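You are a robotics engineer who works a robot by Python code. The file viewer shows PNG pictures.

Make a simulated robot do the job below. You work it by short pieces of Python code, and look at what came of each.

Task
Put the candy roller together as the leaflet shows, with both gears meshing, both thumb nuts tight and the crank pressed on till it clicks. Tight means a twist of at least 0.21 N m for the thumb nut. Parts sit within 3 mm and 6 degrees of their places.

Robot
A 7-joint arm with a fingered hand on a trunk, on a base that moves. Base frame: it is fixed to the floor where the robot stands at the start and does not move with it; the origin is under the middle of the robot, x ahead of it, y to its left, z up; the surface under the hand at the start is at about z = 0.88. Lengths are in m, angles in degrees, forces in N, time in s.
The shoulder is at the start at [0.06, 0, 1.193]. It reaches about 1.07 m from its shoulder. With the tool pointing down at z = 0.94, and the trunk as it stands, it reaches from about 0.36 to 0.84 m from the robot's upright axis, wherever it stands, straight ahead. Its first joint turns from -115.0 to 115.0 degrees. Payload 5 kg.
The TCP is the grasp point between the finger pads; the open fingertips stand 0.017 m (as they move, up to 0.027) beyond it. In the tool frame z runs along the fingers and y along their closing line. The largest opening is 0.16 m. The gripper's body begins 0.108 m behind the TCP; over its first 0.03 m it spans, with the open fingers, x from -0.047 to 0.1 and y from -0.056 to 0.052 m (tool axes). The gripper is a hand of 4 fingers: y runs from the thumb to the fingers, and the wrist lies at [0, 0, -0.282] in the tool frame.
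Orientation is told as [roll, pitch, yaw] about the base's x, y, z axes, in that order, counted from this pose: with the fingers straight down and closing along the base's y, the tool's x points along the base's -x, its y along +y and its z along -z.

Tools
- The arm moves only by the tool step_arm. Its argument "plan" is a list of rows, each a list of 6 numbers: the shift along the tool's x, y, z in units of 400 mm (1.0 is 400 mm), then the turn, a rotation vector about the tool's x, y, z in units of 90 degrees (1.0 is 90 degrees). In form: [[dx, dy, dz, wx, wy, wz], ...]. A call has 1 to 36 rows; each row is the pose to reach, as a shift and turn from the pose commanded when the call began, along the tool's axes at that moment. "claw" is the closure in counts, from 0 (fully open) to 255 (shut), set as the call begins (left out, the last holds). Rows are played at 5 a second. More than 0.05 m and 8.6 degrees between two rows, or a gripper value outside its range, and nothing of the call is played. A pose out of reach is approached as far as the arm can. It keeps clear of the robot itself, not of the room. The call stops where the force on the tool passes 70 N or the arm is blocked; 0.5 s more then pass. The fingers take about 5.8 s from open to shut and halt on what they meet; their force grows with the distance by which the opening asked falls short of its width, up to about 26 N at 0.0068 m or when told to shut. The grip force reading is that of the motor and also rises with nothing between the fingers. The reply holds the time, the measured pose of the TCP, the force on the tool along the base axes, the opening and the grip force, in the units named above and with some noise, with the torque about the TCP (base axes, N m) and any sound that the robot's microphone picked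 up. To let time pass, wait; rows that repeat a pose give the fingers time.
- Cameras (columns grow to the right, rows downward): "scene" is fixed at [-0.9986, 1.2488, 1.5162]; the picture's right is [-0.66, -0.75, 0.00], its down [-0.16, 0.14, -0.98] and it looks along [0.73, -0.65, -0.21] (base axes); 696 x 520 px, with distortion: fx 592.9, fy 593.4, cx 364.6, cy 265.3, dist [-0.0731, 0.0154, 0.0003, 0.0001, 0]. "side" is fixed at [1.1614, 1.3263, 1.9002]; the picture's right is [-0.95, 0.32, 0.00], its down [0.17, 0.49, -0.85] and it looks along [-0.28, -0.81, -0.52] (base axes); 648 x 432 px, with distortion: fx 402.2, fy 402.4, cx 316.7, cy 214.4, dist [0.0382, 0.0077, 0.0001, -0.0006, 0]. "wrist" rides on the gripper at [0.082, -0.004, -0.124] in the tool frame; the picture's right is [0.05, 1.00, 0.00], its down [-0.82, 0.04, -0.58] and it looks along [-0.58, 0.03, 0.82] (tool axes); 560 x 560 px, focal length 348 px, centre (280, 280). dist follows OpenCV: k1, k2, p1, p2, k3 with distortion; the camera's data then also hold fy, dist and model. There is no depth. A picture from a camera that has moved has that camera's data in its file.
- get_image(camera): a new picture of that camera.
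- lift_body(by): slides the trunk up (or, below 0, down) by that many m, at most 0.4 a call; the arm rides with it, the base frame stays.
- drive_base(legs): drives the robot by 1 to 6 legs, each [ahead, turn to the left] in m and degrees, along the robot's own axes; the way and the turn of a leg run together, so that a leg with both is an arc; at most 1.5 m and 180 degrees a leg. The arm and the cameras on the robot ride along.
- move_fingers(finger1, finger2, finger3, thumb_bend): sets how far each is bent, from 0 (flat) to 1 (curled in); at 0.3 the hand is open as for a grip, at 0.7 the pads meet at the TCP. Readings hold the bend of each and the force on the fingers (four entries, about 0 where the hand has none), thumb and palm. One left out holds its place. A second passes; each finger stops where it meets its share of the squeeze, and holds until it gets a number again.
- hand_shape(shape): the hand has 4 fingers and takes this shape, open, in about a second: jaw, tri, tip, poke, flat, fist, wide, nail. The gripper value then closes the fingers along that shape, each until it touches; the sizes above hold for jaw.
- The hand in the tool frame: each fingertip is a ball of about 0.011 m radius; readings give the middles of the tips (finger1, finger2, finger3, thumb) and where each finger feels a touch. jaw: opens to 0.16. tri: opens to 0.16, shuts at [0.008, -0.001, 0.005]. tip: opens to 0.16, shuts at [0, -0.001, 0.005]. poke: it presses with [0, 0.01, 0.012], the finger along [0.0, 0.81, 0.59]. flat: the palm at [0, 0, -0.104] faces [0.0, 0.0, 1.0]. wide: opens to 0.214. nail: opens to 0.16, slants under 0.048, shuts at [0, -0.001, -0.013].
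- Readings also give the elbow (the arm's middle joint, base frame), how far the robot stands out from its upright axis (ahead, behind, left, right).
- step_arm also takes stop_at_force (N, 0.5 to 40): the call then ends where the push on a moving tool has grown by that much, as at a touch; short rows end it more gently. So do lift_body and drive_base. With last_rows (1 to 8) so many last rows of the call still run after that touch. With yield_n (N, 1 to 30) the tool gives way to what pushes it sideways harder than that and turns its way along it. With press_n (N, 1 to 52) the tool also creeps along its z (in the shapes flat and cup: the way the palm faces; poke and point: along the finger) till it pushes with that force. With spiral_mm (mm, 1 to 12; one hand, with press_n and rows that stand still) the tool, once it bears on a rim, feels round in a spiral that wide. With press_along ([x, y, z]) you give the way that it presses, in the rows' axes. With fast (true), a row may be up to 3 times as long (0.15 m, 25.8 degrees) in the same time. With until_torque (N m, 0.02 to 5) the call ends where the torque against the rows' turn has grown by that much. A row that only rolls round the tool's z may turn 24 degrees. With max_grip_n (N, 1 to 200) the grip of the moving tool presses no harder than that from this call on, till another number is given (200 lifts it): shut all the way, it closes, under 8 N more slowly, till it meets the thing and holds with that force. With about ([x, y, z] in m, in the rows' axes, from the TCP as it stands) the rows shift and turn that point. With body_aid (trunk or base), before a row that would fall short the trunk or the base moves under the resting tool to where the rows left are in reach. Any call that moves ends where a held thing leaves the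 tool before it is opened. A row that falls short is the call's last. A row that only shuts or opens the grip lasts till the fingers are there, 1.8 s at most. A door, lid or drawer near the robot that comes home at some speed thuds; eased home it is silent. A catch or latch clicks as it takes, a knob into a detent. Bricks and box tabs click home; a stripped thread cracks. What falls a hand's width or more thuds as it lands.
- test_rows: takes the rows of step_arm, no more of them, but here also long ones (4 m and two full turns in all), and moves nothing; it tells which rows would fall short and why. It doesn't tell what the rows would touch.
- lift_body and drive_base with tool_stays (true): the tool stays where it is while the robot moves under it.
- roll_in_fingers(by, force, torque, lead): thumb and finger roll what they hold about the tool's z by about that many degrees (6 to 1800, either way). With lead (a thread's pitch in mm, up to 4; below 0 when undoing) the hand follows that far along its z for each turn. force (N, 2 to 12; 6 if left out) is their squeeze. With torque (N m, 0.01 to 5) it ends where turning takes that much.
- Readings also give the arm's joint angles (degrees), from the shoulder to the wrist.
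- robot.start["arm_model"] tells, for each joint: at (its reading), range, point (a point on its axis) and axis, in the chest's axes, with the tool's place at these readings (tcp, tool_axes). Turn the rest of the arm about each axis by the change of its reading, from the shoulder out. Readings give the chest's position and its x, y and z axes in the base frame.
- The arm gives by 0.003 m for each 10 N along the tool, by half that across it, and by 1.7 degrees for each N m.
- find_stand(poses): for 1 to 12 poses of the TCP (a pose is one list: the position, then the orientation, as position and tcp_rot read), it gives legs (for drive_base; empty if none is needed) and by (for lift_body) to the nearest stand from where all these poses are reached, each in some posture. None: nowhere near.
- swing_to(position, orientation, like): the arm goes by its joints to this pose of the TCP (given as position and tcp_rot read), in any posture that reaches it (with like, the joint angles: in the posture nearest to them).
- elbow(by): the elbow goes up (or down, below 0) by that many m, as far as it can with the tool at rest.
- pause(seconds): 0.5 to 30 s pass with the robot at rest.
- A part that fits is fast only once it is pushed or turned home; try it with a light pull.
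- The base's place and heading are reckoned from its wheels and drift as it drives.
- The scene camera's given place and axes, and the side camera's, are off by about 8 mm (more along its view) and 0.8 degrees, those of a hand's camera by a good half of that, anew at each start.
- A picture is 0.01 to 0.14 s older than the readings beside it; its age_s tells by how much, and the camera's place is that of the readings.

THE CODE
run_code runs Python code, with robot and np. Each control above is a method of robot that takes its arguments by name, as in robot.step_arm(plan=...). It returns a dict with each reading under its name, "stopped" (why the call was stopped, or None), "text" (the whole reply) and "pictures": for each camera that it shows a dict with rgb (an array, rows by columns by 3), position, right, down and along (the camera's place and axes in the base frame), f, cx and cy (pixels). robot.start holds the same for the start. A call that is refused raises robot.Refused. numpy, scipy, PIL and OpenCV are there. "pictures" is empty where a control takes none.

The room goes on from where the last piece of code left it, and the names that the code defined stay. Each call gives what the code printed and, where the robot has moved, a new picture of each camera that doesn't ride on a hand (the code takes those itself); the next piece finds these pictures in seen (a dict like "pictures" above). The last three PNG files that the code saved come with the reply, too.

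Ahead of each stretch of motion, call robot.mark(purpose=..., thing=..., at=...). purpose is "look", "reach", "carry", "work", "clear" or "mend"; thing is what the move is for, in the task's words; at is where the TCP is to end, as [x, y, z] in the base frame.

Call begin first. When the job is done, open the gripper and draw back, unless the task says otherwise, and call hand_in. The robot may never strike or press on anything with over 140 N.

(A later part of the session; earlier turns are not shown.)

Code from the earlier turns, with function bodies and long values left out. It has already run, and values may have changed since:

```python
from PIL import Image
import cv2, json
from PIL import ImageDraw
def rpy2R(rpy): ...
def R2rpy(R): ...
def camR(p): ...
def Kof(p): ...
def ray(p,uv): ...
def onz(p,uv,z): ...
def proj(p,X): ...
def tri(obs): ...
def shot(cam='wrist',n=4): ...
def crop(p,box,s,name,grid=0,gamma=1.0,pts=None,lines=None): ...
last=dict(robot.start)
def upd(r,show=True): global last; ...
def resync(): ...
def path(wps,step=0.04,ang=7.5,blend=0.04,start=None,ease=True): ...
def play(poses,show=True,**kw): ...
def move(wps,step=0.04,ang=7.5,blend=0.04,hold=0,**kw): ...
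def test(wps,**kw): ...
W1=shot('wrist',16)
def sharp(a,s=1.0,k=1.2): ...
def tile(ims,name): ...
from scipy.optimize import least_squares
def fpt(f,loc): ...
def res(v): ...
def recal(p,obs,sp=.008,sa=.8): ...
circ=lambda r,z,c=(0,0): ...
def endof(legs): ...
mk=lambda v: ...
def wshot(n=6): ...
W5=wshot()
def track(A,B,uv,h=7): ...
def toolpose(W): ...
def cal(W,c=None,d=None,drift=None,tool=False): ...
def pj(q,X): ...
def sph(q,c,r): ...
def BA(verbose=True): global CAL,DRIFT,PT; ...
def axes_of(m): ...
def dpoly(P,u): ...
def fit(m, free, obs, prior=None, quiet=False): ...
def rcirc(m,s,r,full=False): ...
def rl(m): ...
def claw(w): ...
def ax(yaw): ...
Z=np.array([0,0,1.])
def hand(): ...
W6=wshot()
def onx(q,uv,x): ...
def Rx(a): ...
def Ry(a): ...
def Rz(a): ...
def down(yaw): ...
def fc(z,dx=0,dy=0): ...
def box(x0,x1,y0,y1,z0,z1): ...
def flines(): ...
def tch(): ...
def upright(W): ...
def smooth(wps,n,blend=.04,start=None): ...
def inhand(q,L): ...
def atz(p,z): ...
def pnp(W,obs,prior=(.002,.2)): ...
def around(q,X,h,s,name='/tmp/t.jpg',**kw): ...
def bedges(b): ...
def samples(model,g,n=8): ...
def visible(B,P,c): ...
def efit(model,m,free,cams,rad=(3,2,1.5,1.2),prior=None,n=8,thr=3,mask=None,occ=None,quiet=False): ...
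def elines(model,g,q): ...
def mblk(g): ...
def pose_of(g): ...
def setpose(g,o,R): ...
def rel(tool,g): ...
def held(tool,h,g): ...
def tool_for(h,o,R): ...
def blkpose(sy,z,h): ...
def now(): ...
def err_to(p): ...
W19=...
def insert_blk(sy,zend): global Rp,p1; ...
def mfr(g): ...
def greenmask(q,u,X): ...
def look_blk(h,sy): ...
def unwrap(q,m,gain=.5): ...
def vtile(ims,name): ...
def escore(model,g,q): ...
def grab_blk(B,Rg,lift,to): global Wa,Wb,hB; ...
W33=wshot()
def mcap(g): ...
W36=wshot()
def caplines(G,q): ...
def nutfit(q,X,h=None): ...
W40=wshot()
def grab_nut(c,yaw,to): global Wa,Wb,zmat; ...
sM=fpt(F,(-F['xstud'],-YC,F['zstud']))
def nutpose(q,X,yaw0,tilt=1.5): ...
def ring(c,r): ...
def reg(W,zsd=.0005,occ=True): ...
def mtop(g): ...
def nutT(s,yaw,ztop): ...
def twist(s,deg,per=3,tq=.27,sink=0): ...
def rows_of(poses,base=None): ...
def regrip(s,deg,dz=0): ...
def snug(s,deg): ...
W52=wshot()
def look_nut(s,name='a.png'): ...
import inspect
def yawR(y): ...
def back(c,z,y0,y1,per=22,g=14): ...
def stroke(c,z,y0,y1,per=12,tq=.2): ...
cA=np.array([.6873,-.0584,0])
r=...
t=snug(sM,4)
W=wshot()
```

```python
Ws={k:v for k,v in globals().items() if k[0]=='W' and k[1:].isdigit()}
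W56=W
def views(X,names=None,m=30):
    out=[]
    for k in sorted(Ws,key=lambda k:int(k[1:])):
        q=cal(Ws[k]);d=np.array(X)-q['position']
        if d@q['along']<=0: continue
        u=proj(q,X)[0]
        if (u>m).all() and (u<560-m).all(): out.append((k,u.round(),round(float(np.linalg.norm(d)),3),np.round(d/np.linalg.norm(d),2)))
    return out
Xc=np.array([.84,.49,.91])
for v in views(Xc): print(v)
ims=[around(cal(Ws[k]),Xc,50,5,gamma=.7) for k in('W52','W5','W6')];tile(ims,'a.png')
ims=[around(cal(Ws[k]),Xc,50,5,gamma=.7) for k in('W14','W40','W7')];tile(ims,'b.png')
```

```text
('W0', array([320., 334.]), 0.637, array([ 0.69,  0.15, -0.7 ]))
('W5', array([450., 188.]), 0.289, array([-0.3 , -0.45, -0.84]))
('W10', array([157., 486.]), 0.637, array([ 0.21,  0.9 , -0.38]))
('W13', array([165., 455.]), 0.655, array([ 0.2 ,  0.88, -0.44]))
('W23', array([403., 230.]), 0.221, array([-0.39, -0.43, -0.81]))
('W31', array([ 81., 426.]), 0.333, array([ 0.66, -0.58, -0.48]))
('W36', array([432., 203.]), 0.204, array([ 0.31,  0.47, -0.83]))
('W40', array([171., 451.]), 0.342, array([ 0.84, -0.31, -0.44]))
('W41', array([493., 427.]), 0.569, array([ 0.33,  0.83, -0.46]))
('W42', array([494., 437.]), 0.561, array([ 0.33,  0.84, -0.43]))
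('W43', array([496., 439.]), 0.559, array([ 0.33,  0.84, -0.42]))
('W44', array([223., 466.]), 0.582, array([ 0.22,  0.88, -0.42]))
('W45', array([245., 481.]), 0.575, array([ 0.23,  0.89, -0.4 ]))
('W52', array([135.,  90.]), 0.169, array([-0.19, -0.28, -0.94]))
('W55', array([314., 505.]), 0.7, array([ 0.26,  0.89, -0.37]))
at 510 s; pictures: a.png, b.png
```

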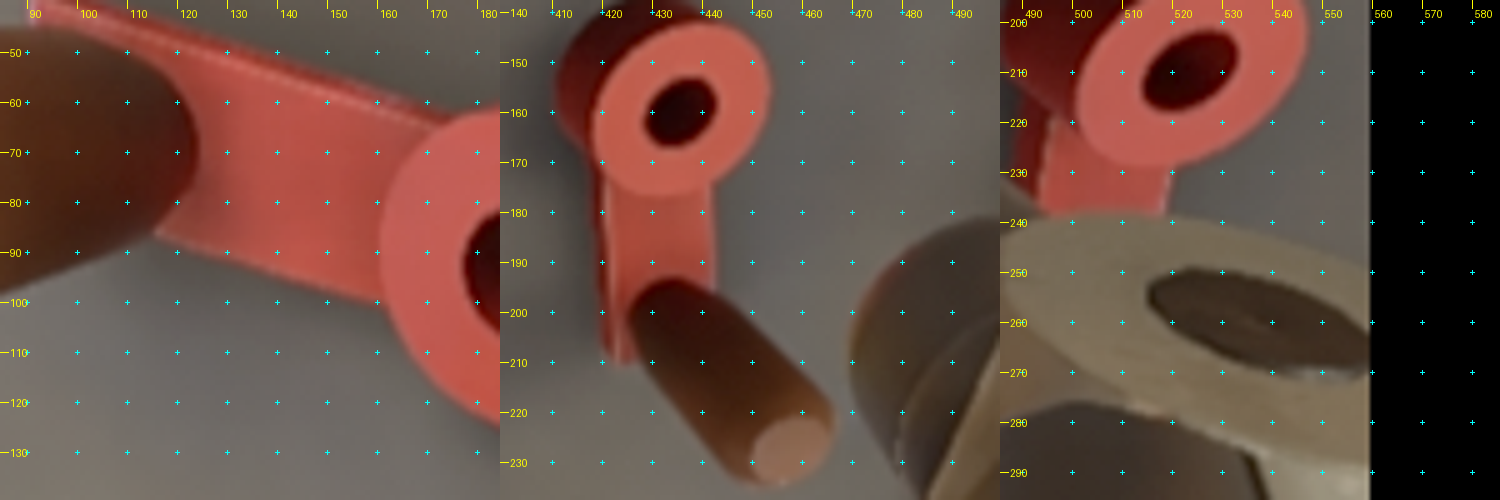

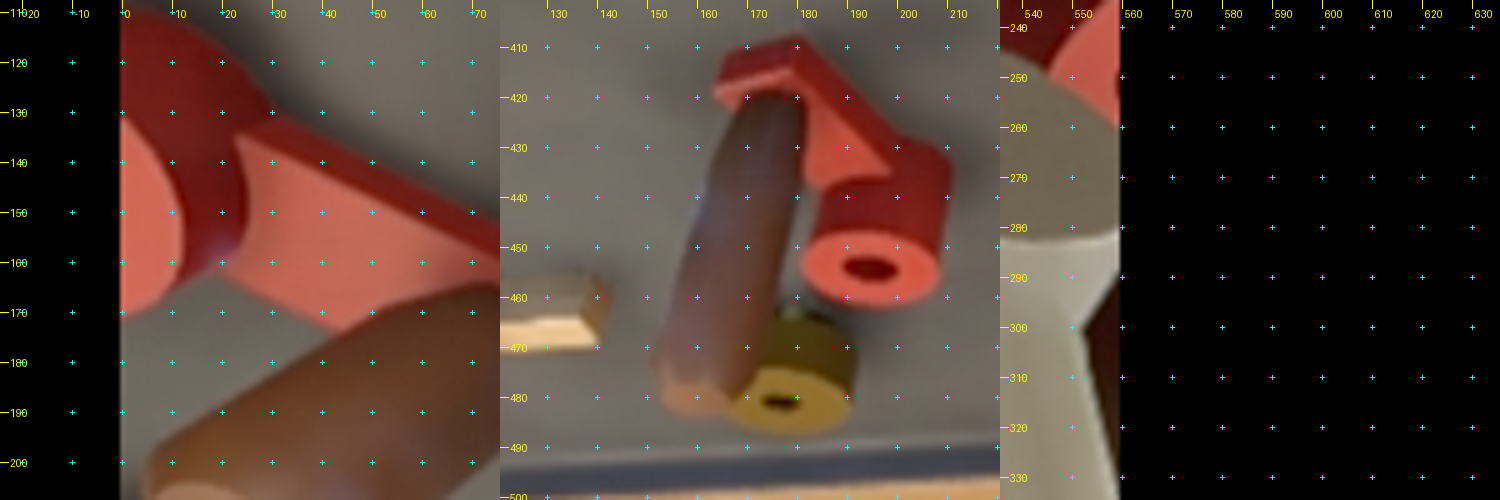

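```python
ims=[around(cal(Ws[k]),Xc,75,5,gamma=.7) for k in('W23','W36')];tile(ims,'a.png')
crop(cal(W52),(0,0,250,150),5,'b.png',gamma=.7,grid=10)
for v in views([.87,-.03,.98],m=0): print(v)
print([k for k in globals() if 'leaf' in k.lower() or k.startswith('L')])
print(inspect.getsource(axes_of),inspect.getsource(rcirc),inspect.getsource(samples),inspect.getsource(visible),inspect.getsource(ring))
```

```text
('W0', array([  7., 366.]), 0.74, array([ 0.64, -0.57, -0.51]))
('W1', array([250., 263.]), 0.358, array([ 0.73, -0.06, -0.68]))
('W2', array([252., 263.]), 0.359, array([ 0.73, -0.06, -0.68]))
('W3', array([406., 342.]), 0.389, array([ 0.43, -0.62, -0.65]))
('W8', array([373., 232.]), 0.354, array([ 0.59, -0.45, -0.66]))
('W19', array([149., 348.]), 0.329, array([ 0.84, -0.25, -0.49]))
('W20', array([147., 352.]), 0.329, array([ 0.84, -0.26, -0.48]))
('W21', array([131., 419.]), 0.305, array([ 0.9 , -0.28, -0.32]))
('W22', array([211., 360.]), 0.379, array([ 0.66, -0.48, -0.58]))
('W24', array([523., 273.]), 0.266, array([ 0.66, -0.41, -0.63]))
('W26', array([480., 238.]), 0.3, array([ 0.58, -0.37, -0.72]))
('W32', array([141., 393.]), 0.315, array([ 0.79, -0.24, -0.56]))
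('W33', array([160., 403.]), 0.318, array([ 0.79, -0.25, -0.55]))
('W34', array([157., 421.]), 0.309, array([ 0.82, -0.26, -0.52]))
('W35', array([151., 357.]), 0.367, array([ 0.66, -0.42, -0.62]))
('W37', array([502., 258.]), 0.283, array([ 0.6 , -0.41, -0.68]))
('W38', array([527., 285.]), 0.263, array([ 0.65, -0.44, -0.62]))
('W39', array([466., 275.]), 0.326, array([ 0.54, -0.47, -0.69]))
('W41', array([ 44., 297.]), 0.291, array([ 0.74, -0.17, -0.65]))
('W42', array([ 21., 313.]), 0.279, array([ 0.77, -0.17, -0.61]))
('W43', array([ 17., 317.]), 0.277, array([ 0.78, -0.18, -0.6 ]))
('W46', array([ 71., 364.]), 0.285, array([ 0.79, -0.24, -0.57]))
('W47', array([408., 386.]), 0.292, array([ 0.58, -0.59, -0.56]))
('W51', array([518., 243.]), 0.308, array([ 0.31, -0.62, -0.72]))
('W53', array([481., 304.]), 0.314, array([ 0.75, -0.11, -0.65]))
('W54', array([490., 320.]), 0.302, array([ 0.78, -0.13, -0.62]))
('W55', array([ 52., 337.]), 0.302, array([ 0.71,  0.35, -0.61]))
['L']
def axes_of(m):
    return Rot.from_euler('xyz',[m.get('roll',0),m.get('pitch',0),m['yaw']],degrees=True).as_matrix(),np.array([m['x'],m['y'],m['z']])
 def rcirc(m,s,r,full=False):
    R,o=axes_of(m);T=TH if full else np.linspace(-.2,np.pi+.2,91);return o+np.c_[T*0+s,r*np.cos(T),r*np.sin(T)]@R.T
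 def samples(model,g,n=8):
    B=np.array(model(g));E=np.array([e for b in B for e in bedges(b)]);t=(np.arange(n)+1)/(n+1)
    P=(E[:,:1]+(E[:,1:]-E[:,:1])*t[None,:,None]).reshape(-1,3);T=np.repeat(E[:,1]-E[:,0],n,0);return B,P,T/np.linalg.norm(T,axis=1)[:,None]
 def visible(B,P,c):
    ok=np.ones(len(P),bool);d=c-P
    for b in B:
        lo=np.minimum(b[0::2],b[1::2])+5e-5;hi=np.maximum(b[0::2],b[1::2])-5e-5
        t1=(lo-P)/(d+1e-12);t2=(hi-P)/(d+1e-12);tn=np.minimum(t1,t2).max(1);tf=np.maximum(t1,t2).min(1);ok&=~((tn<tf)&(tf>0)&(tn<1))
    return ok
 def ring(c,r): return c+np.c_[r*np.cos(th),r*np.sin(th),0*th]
at 510 s; pictures: a.png, b.png
```

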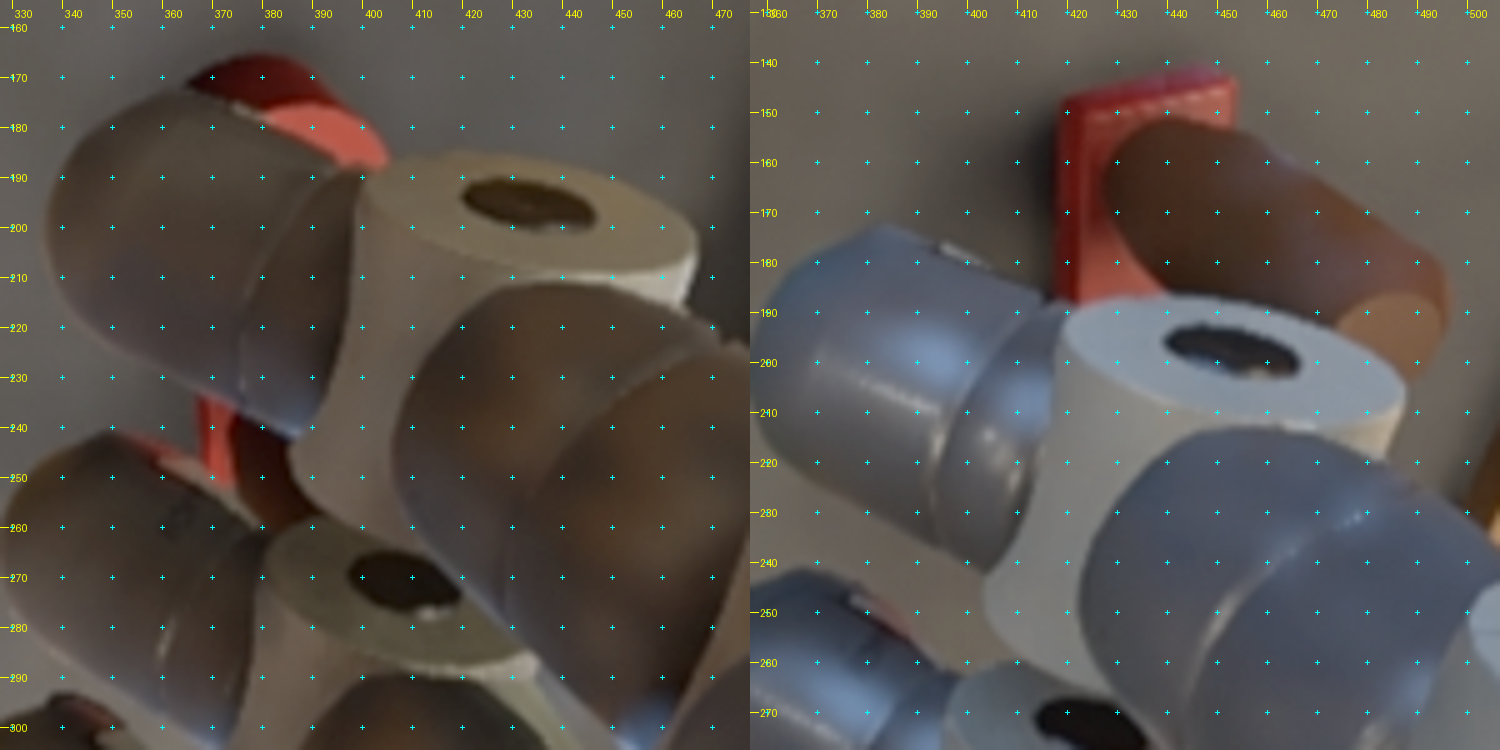

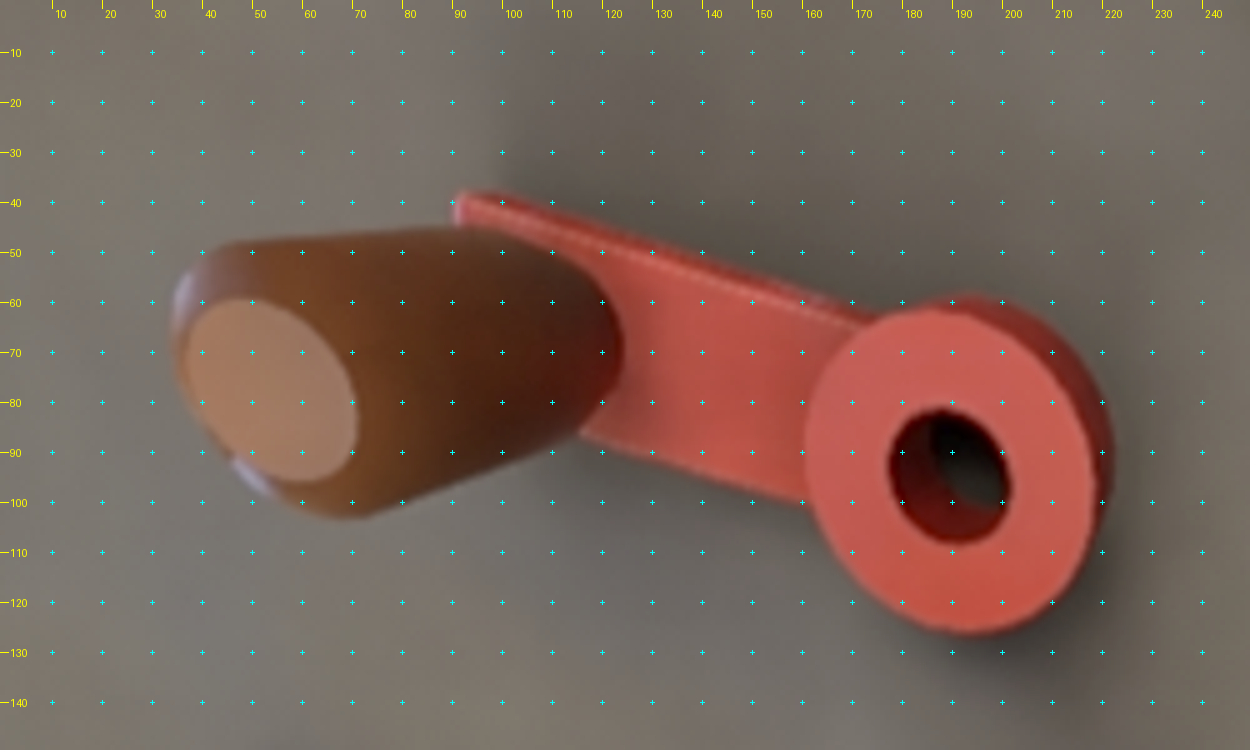

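```python
def up(W,box=(0,0,560,560),s=2):
    im=Image.fromarray(W['rgb']).crop(box).resize(((box[2]-box[0])*s,(box[3]-box[1])*s),Image.LANCZOS);return im
tile([up(W1,s=1).rotate(180),up(W19,s=1).rotate(180),up(W33,s=1).rotate(180)],'a.png')
up(W1,s=2).rotate(180).save('b.png')
```

```text
at 510 s; pictures: a.png, b.png
```

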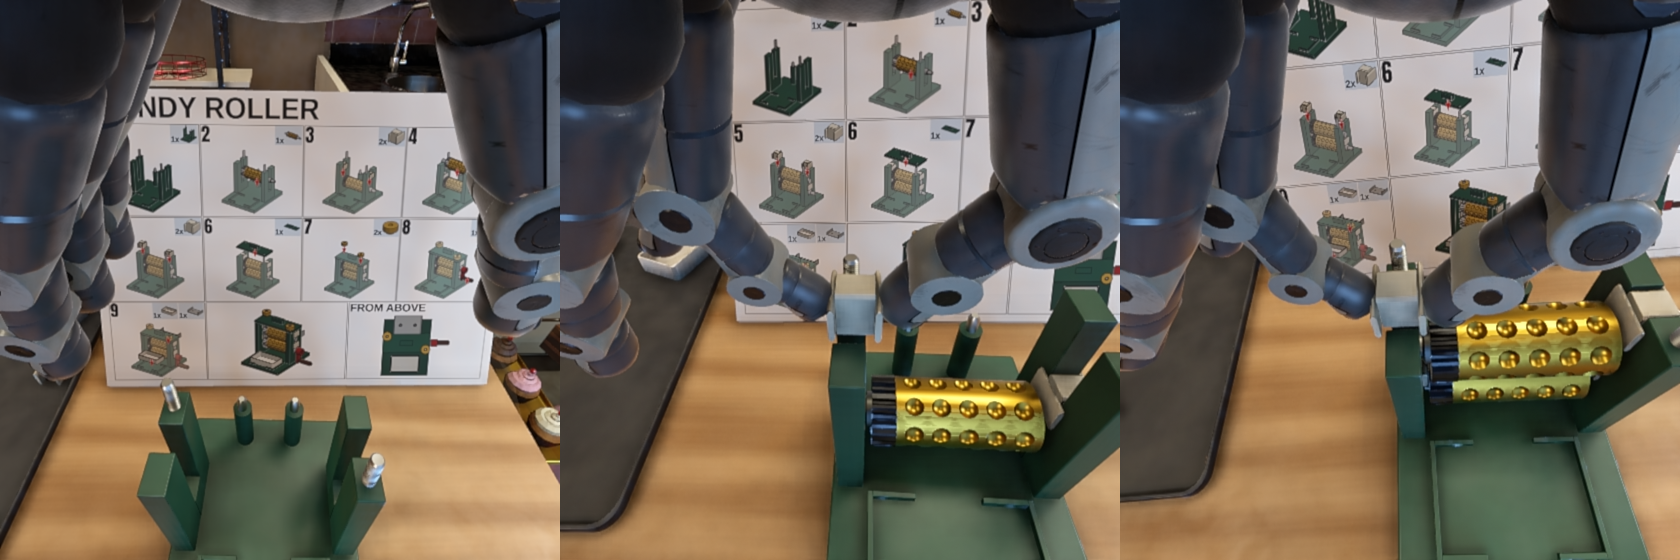

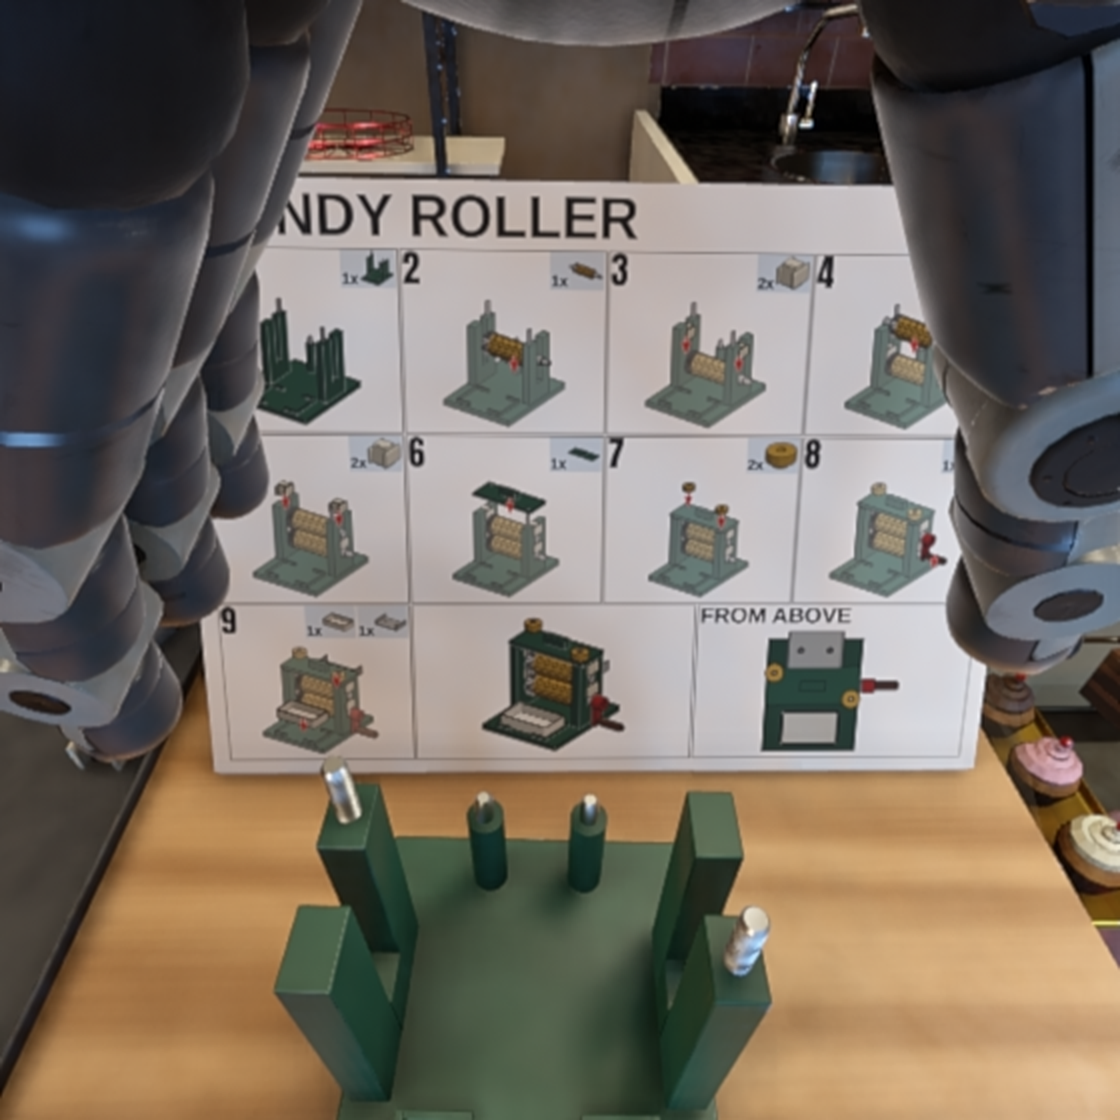

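```python
q=cal(W1)
o2=lambda x,y:(559.5-x/2,559.5-y/2)
bl=onz(q,o2(216,773),.886);br=onz(q,o2(975,768),.886);print(bl,br)
eu=(br-bl);wL=np.linalg.norm(eu);eu/=wL;nb=np.cross(Z,eu);ev=np.cos(np.radians(30))*Z+np.sin(np.radians(30))*nb;print(nb,wL)
nL=np.cross(eu,ev)
def onL(q,uv):
    o,v=ray(q,uv);X=o+v*((bl-o)@nL)/(v@nL);return np.array([(X-bl)@eu,(X-bl)@ev]),X
def rect(q,box,res=.00025):
    us=np.arange(box[0],box[2],res);vs=np.arange(box[3],box[1],-res);U,V=np.meshgrid(us,vs);X=bl+U.reshape(-1,1)*eu+V.reshape(-1,1)*ev
    P=pj(q,X).reshape(*U.shape,2).astype(np.float32);return cv2.remap(q['rgb'],P[...,0],P[...,1],cv2.INTER_LANCZOS4)
import cv2
for nm,xy in dict(s8=(890,530),s9=(320,690),fin=(555,685),top=(820,685)).items():
    uv,X=onL(q,o2(*xy));print(nm,uv,[(k,u.tolist(),d) for k,u,d,_ in views(X,m=15)])
uv,X=onL(q,o2(820,685))
ims=[]
for k,u,d,_ in views(X,m=10):
    im=Image.fromarray(rect(cal(Ws[k]),(uv[0]-.055,uv[1]-.05,uv[0]+.055,uv[1]+.05),res=.0005));ImageDraw.Draw(im).text((3,3),k,fill=(255,255,0));ims.append(im)
def gridim(ims,nc,name):
    w,h=ims[0].size;o=Image.new('RGB',(w*nc,h*((len(ims)+nc-1)//nc)))
    for i,im in enumerate(ims):o.paste(im,(i%nc*w,i//nc*h))
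    o.save(name)
gridim(ims,7,'a.png')
```

```text
[0.8127 0.1838 0.886 ] [ 0.8407 -0.2357  0.886 ]
[ 0.9978  0.0665 -0.    ] 0.4203338747799035
s8 [0.3598 0.1344] [('W1', [114.0, 294.0], 0.403), ('W2', [117.0, 295.0], 0.403), ('W3', [397.0, 438.0], 0.491), ('W8', [385.0, 339.0], 0.442), ('W22', [116.0, 419.0], 0.472), ('W24', [493.0, 431.0], 0.357), ('W25', [527.0, 492.0], 0.341), ('W26', [463.0, 383.0], 0.381), ('W35', [21.0, 408.0], 0.453), ('W37', [478.0, 408.0], 0.371), ('W38', [495.0, 441.0], 0.357), ('W39', [452.0, 400.0], 0.416), ('W47', [365.0, 501.0], 0.399), ('W53', [383.0, 428.0], 0.37), ('W54', [386.0, 447.0], 0.362)]
s9 [0.059  0.0475] [('W0', [112.0, 334.0], 0.675), ('W1', [400.0, 214.0], 0.4), ('W2', [401.0, 214.0], 0.4), ('W3', [419.0, 173.0], 0.347), ('W4', [487.0, 335.0], 0.451), ('W8', [340.0, 32.0], 0.34), ('W10', [104.0, 312.0], 0.336), ('W11', [46.0, 402.0], 0.283), ('W12', [47.0, 402.0], 0.282), ('W13', [123.0, 279.0], 0.367), ('W18', [39.0, 285.0], 0.216), ('W19', [325.0, 286.0], 0.333), ('W20', [324.0, 289.0], 0.331), ('W21', [332.0, 341.0], 0.298), ('W22', [343.0, 264.0], 0.351), ('W32', [326.0, 324.0], 0.327), ('W33', [338.0, 325.0], 0.328), ('W34', [343.0, 337.0], 0.317), ('W35', [307.0, 284.0], 0.352), ('W39', [481.0, 39.0], 0.316), ('W41', [260.0, 317.0], 0.324), ('W42', [255.0, 329.0], 0.31), ('W43', [254.0, 332.0], 0.307), ('W44', [134.0, 270.0], 0.301), ('W45', [137.0, 290.0], 0.292), ('W46', [294.0, 332.0], 0.303), ('W47', [478.0, 154.0], 0.259), ('W51', [399.0, 31.0], 0.284), ('W55', [206.0, 389.0], 0.399)]
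fin [0.1849 0.0498] [('W0', [40.0, 336.0], 0.738), ('W1', [282.0, 217.0], 0.381), ('W2', [284.0, 217.0], 0.381), ('W3', [385.0, 286.0], 0.399), ('W4', [527.0, 390.0], 0.554), ('W8', [332.0, 185.0], 0.367), ('W10', [49.0, 167.0], 0.278), ('W13', [80.0, 144.0], 0.315), ('W19', [191.0, 289.0], 0.335), ('W20', [189.0, 293.0], 0.334), ('W21', [180.0, 347.0], 0.301), ('W22', [234.0, 305.0], 0.385), ('W24', [471.0, 193.0], 0.279), ('W25', [509.0, 226.0], 0.244), ('W26', [439.0, 172.0], 0.319), ('W30', [485.0, 116.0], 0.322), ('W32', [188.0, 331.0], 0.326), ('W33', [202.0, 339.0], 0.329), ('W34', [201.0, 352.0], 0.317), ('W35', [188.0, 304.0], 0.377), ('W37', [458.0, 185.0], 0.299), ('W38', [477.0, 202.0], 0.275), ('W39', [432.0, 212.0], 0.341), ('W41', [124.0, 259.0], 0.311), ('W42', [110.0, 270.0], 0.296), ('W43', [107.0, 273.0], 0.293), ('W44', [42.0, 97.0], 0.266), ('W45', [29.0, 122.0], 0.257), ('W46', [143.0, 306.0], 0.298), ('W47', [388.0, 306.0], 0.298), ('W48', [494.0, 68.0], 0.245), ('W49', [496.0, 145.0], 0.256), ('W50', [498.0, 129.0], 0.254), ('W51', [454.0, 192.0], 0.325), ('W53', [469.0, 231.0], 0.334), ('W54', [477.0, 242.0], 0.32), ('W55', [126.0, 312.0], 0.335)]
top [0.3291 0.0492] [('W1', [149.0, 217.0], 0.409), ('W2', [152.0, 218.0], 0.41), ('W3', [358.0, 372.0], 0.494), ('W8', [324.0, 294.0], 0.443), ('W19', [32.0, 290.0], 0.39), ('W20', [30.0, 295.0], 0.392), ('W22', [132.0, 340.0], 0.466), ('W24', [417.0, 341.0], 0.353), ('W25', [437.0, 383.0], 0.327), ('W26', [398.0, 308.0], 0.386), ('W32', [20.0, 335.0], 0.381), ('W33', [41.0, 353.0], 0.384), ('W34', [33.0, 366.0], 0.374), ('W35', [62.0, 322.0], 0.451), ('W37', [410.0, 325.0], 0.372), ('W38', [420.0, 348.0], 0.352), ('W39', [396.0, 328.0], 0.42), ('W47', [325.0, 407.0], 0.391), ('W51', [490.0, 308.0], 0.418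), ('W53', [354.0, 335.0], 0.371), ('W54', [356.0, 348.0], 0.36)]
at 510 s; pictures: a.png
```

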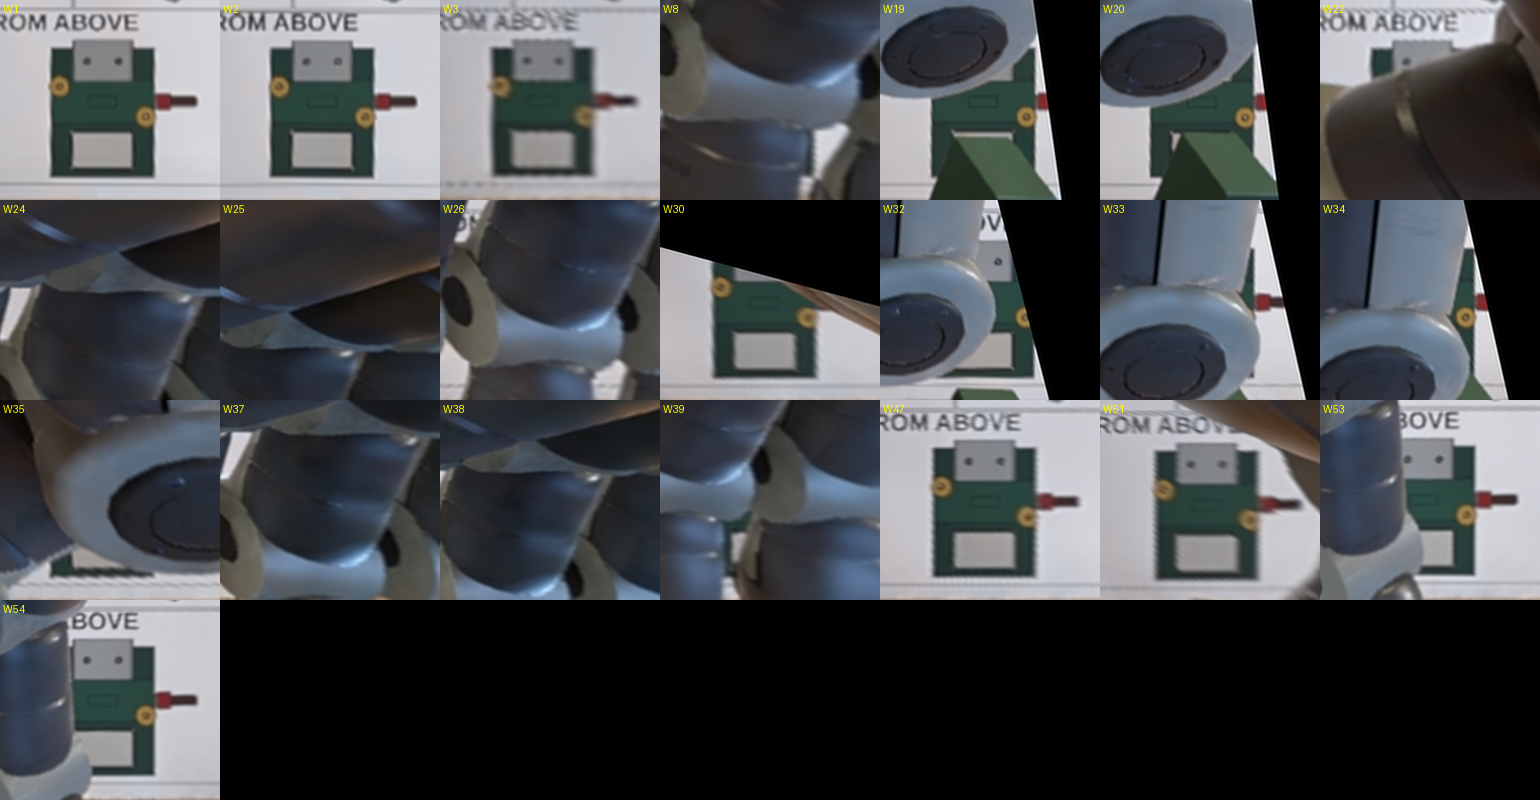

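```python
def R_(k,c,hw,hh,res): return Image.fromarray(rect(cal(Ws[k]),(c[0]-hw,c[1]-hh,c[0]+hw,c[1]+hh),res))
tile([R_(k,(.3345,.046),.042,.04,.00011) for k in('W2','W54')],'a.png')
ims=[]
for k,u,d,_ in views(bl+.185*eu+.05*ev,m=10):
    im=R_(k,(.185,.05),.055,.05,.0005);ImageDraw.Draw(im).text((3,3),k,fill=(255,255,0));ims.append(im)
gridim(ims,8,'b.png')
ims=[]
for k,u,d,_ in views(bl+.059*eu+.05*ev,m=10):
    im=R_(k,(.06,.055),.055,.05,.0005);ImageDraw.Draw(im).text((3,3),k,fill=(255,255,0));ims.append(im)
gridim(ims,8,'c.png')
```

```text
at 510 s; pictures: a.png, b.png, c.png
```

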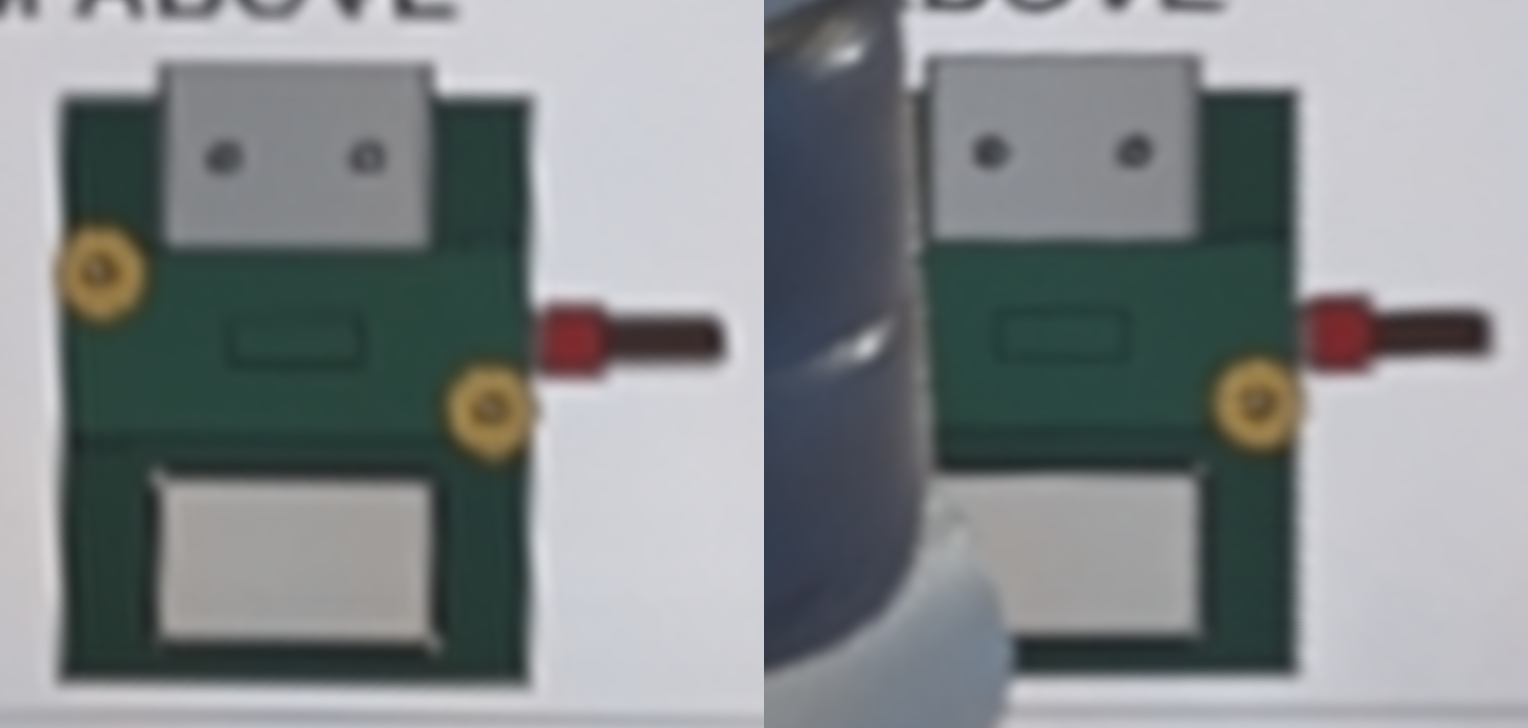

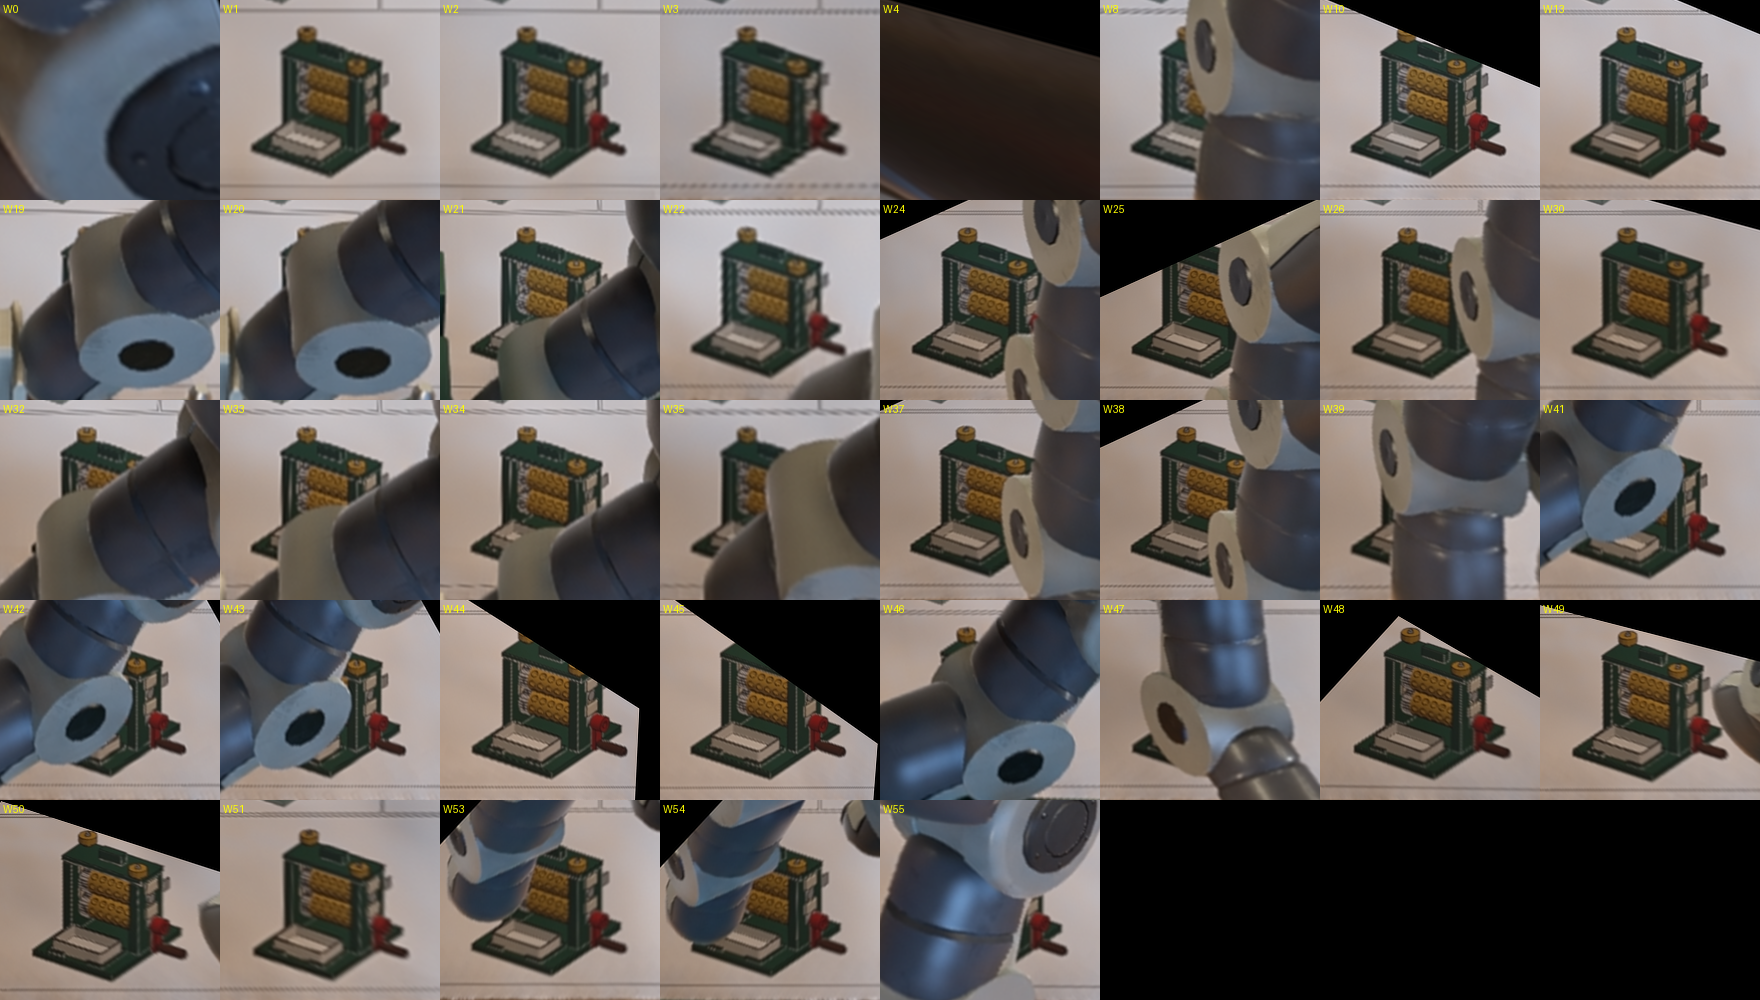

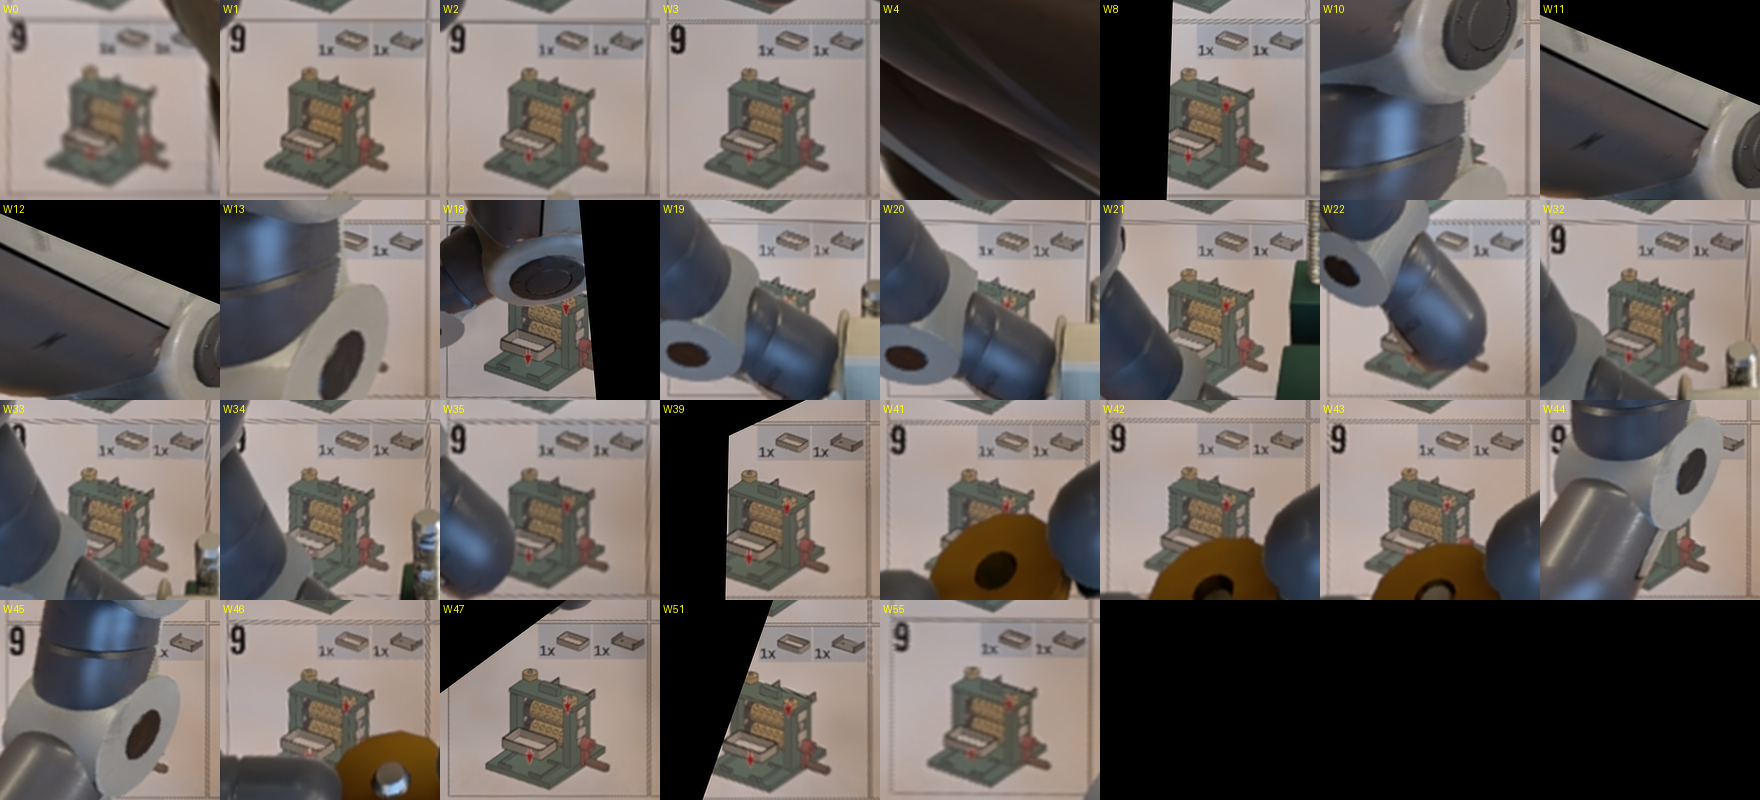

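```python
TT=np.linspace(0,2*np.pi,73)
def circ(cx,cy,z,r,T=TT): return np.c_[cx+r*np.cos(T),cy+r*np.sin(T),z+0*T]
def mfit(m,free,obs,prior=None,quiet=False):
    # obs: (cam,kind,args,uvs[,suffix]); circles about local z
    def rs(v):
        g=dict(m);g.update(zip(free,v));E=lambda e:eval(e,{},g) if isinstance(e,str) else e;out=[]
        for ob in obs:
            q,k,a,uv=ob[:4];h=g
            if len(ob)>4: h=dict(g,**{n:g[n]+g.get(n+ob[4],0) for n in('x','y','z','yaw')})
            R,o=axes_of(h)
            if k=='p': out+=list(proj(q,o+R@np.array([E(e) for e in a]))[0]-uv)
            elif k=='c':
                P=pj(q,o+circ(*[E(e) for e in a])@R.T);out+=[dpoly(P,np.array(u)) for u in uv]
            elif k=='l':
                P=proj(q,[o+R@np.array([E(e) for e in b]) for b in a]);d=P[1]-P[0];d/=np.linalg.norm(d);out+=[d[0]*(u[1]-P[0,1])-d[1]*(u[0]-P[0,0]) for u in uv]
            elif k=='s':
                oo=o+R@np.array([E(a[0]),E(a[1]),.02])
                for u in uv:
                    c,w=ray(q,u);n=np.cross(w,R[:,2]);n/=np.linalg.norm(n);out.append((abs(n@(oo-c))-E(a[2]))*q['f']/np.linalg.norm(oo-c))
        for k,(mu,sd) in (prior or {}).items(): out.append((g[k]-mu)/sd*.4)
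        return np.array(out)
    s=least_squares(rs,[m.get(k,0) for k in free],x_scale='jac');g=dict(m);g.update(zip(free,map(float,s.x)))
    sd=.4*np.sqrt(np.diag(np.linalg.pinv(s.jac.T@s.jac)))
    if not quiet: print(' '.join('%s=%.4f(%.4f)'%(k,g[k],e) for k,e in zip(free,sd)),'| rms %.2f max %.2f'%(np.sqrt((s.fun**2).mean()),abs(s.fun).max()))
    return g
def cp(x0,y0,s): return lambda *P:[(x0+x/s-.5,y0+y/s-.5) for x,y in P]
q52,q5,q40,q6=[cal(w) for w in(W52,W5,W40,W6)]
a=cp(0,0,5);b=cp(400-100,138,5);c=cp(121-100,401,5)
u6=proj(q6,Xc)[0].round();d=cp(u6[0]-50-200,u6[1]-50,5)
obs=[(q52,'c',(0,0,'hh','rh'),a((805,440),(930,309),(1097,505),(970,634),(846,350),(1050,385),(860,574),(1060,597))),
(q52,'c',(0,0,'hh','rb'),a((889,462),(940,408),(1012,485),(958,544))),
(q52,'c',('L',0,'hk','rt'),a((187,355),(238,298),(358,420),(300,481))),
(q52,'s',('L',0,'rk'),a((260,241),(430,227),(400,505),(560,443))),
(q52,'c',(0,0,0,'rh'),a((975,292),(1070,343),(1115,450))),
(q52,'l',((0,'-wa','ta'),(.04,'-wa','ta')),a((600,438),(790,497))),
(q5,'c',(0,0,'hh','rh'),b((592,125),(700,24),(771,88),(660,195),(745,157),(625,57)),'1'),
(q5,'c',(0,0,'hh','rb'),b((643,120),(690,77),(718,102),(672,147)),'1'),
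(q5,'c',('L',0,'hk','rt'),b((752,460),(800,417),(832,440),(782,481)),'1'),
(q5,'s',('L',0,'rk'),b((730,303),(820,392),(645,352),(720,455)),'1'),
(q5,'c',(0,0,0,'rh'),b((556,85),(580,33),(620,5)),'1'),
(q40,'c',(0,0,'hh','rh'),c((802,262),(865,232),(940,275),(880,307)),'1'),
(q40,'c',(0,0,0,'rh'),c((910,137),(945,152)),'1'),
(q40,'s',('L',0,'rk'),c((708,170),(660,340),(805,170),(768,340)),'1'),
(q40,'c',('L',0,'hk','rt'),c((695,416),(700,385)),'1'),
(q40,'p',('La','wa','ta'),c((712,92))[0],'1'),(q40,'p',('La','-wa','ta'),c((796,68))[0],'1'),(q40,'p',('La','-wa',0),c((803,34))[0],'1')]
K0=dict(x=.857,y=.495,z=.885,yaw=-160,hh=.018,rh=.012,rb=.005,L=.036,hk=.055,rt=.006,rk=.008,wa=.008,ta=.007,La=.044,x1=0,y1=.004,yaw1=0,roll=0,pitch=0)
R_k,o_k=axes_of(K0)
print(proj(q40,[o_k+R_k@[.044,.008,.007],o_k+R_k@[.044,-.008,.007]]),c((712,92)));print(proj(q52,[o_k+R_k@[.02,.008,.007],o_k+R_k@[.02,-.008,.007]]))
K=mfit(K0,[k for k in K0 if k not in('roll','pitch')],obs,prior=dict(z=(.885,.001)))
```

```text
[[150.5494 417.2351]
 [166.4406 413.2003]] [(162.9, 418.9)]
[[140.7093 104.735 ]
 [143.1988  65.3257]]
x=0.8579(0.0001) y=0.4995(0.0001) z=0.8831(0.0002) yaw=-159.2848(0.1704) hh=0.0201(0.0003) rh=0.0120(0.0001) rb=0.0051(0.0001) L=0.0357(0.0001) hk=0.0577(0.0003) rt=0.0051(0.0001) rk=0.0076(0.0001) wa=-0.0035(0.0001) ta=0.0114(0.0003) La=0.0410(0.0004) x1=0.0001(0.0001) y1=0.0044(0.0001) yaw1=-2.8740(0.2811) | rms 3.04 max 12.44
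at 510 s; pictures: none, as the robot has not moved
```

```python
obs[5]=(q52,'l',((0,'wa','ta'),(.04,'wa','ta')),a((600,438),(790,497)))
K=mfit(K0,[k for k in K0 if k not in('roll','pitch')],obs,prior=dict(z=(.885,.001)))
def sil(o,R,cx,r,z0,z1,cam):
    c=R.T@(cam-o)-[cx,0,0];d=np.hypot(c[0],c[1])
    if d<=r: return []
    a0=np.arctan2(c[1],c[0]);da=np.arccos(r/d)
    return [np.array([[cx+r*np.cos(t),r*np.sin(t),z] for z in np.linspace(z0,z1,12)]) for t in(a0-da,a0+da)]
def klines(g,q):
    R,o=axes_of(g);Ls=[circ(0,0,g['hh'],g['rh']),circ(0,0,g['hh'],g['rb']),circ(0,0,0,g['rh']),circ(g['L'],0,g['hk'],g['rt'])]+sil(o,R,g['L'],g['rk'],.014,g['hk']-.006,q['position'])+sil(o,R,0,g['rh'],0,g['hh'],q['position'])
    Ls+=[np.array(e) for e in bedges((.009,g['La'],-g['wa'],g['wa'],0,g['ta']))]
    return [o+l@R.T for l in Ls]
K1=dict(K,x=K['x']+K['x1'],y=K['y']+K['y1'],yaw=K['yaw']+K['yaw1'])
crop(q52,(0,0,250,150),5,'a.png',gamma=.7,lines=klines(K,q52))
tile([around(q,Xc,60,5,gamma=.7,lines=klines(K1,q)) for q in(q5,q40,cal(W36))],'b.png')
print(robot.start['arm_model'])
```

```text
x=0.8580(0.0001) y=0.5001(0.0001) z=0.8853(0.0002) yaw=-159.8110(0.1689) hh=0.0191(0.0003) rh=0.0119(0.0000) rb=0.0051(0.0001) L=0.0355(0.0001) hk=0.0560(0.0003) rt=0.0050(0.0001) rk=0.0076(0.0001) wa=0.0080(0.0001) ta=0.0063(0.0004) La=0.0419(0.0003) x1=-0.0001(0.0001) y1=0.0044(0.0001) yaw1=-0.1184(0.2893) | rms 0.64 max 1.75
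{'at': [-23.42, 23.62, 27.86, 76.9, -41.1, 98.63, -69.41], 'range': [[-112.0, 112.0], [-18.0, 155.0], [-147.0, 147.0], [2.0, 147.0], [-164.0, 164.0], [-164.0, 164.0], [-172.0, 172.0]], 'point': [[0.06, -0.0002, -0.0999], [0.0599, -0.0002, 0.0001], [0.1026, 0.0182, 0.1064], [0.2242, 0.091, 0.3405], [0.3122, 0.1869, 0.3617], [0.4797, 0.392, 0.3251], [0.4797, 0.3921, 0.2551]], 'axis': [[0.0, 0.0002, -1.0], [-0.3974, 0.9176, 0.0002], [0.3677, 0.1591, 0.9162], [-0.7442, 0.6411, 0.1873], [0.6265, 0.7673, -0.1372], [-0.3042, 0.8108, -0.5], [0.0004, 0.0003, -1.0]], 'slides': [False, False, False, False, False, False, False], 'tcp': [0.4798, 0.3921, 0.0433], 'tool_axes': [[-1.0, 0.0001, -0.0004], [0.0001, 1.0, 0.0003], [0.0004, 0.0003, -1.0]]}
at 510 s; pictures: a.png, b.png
```

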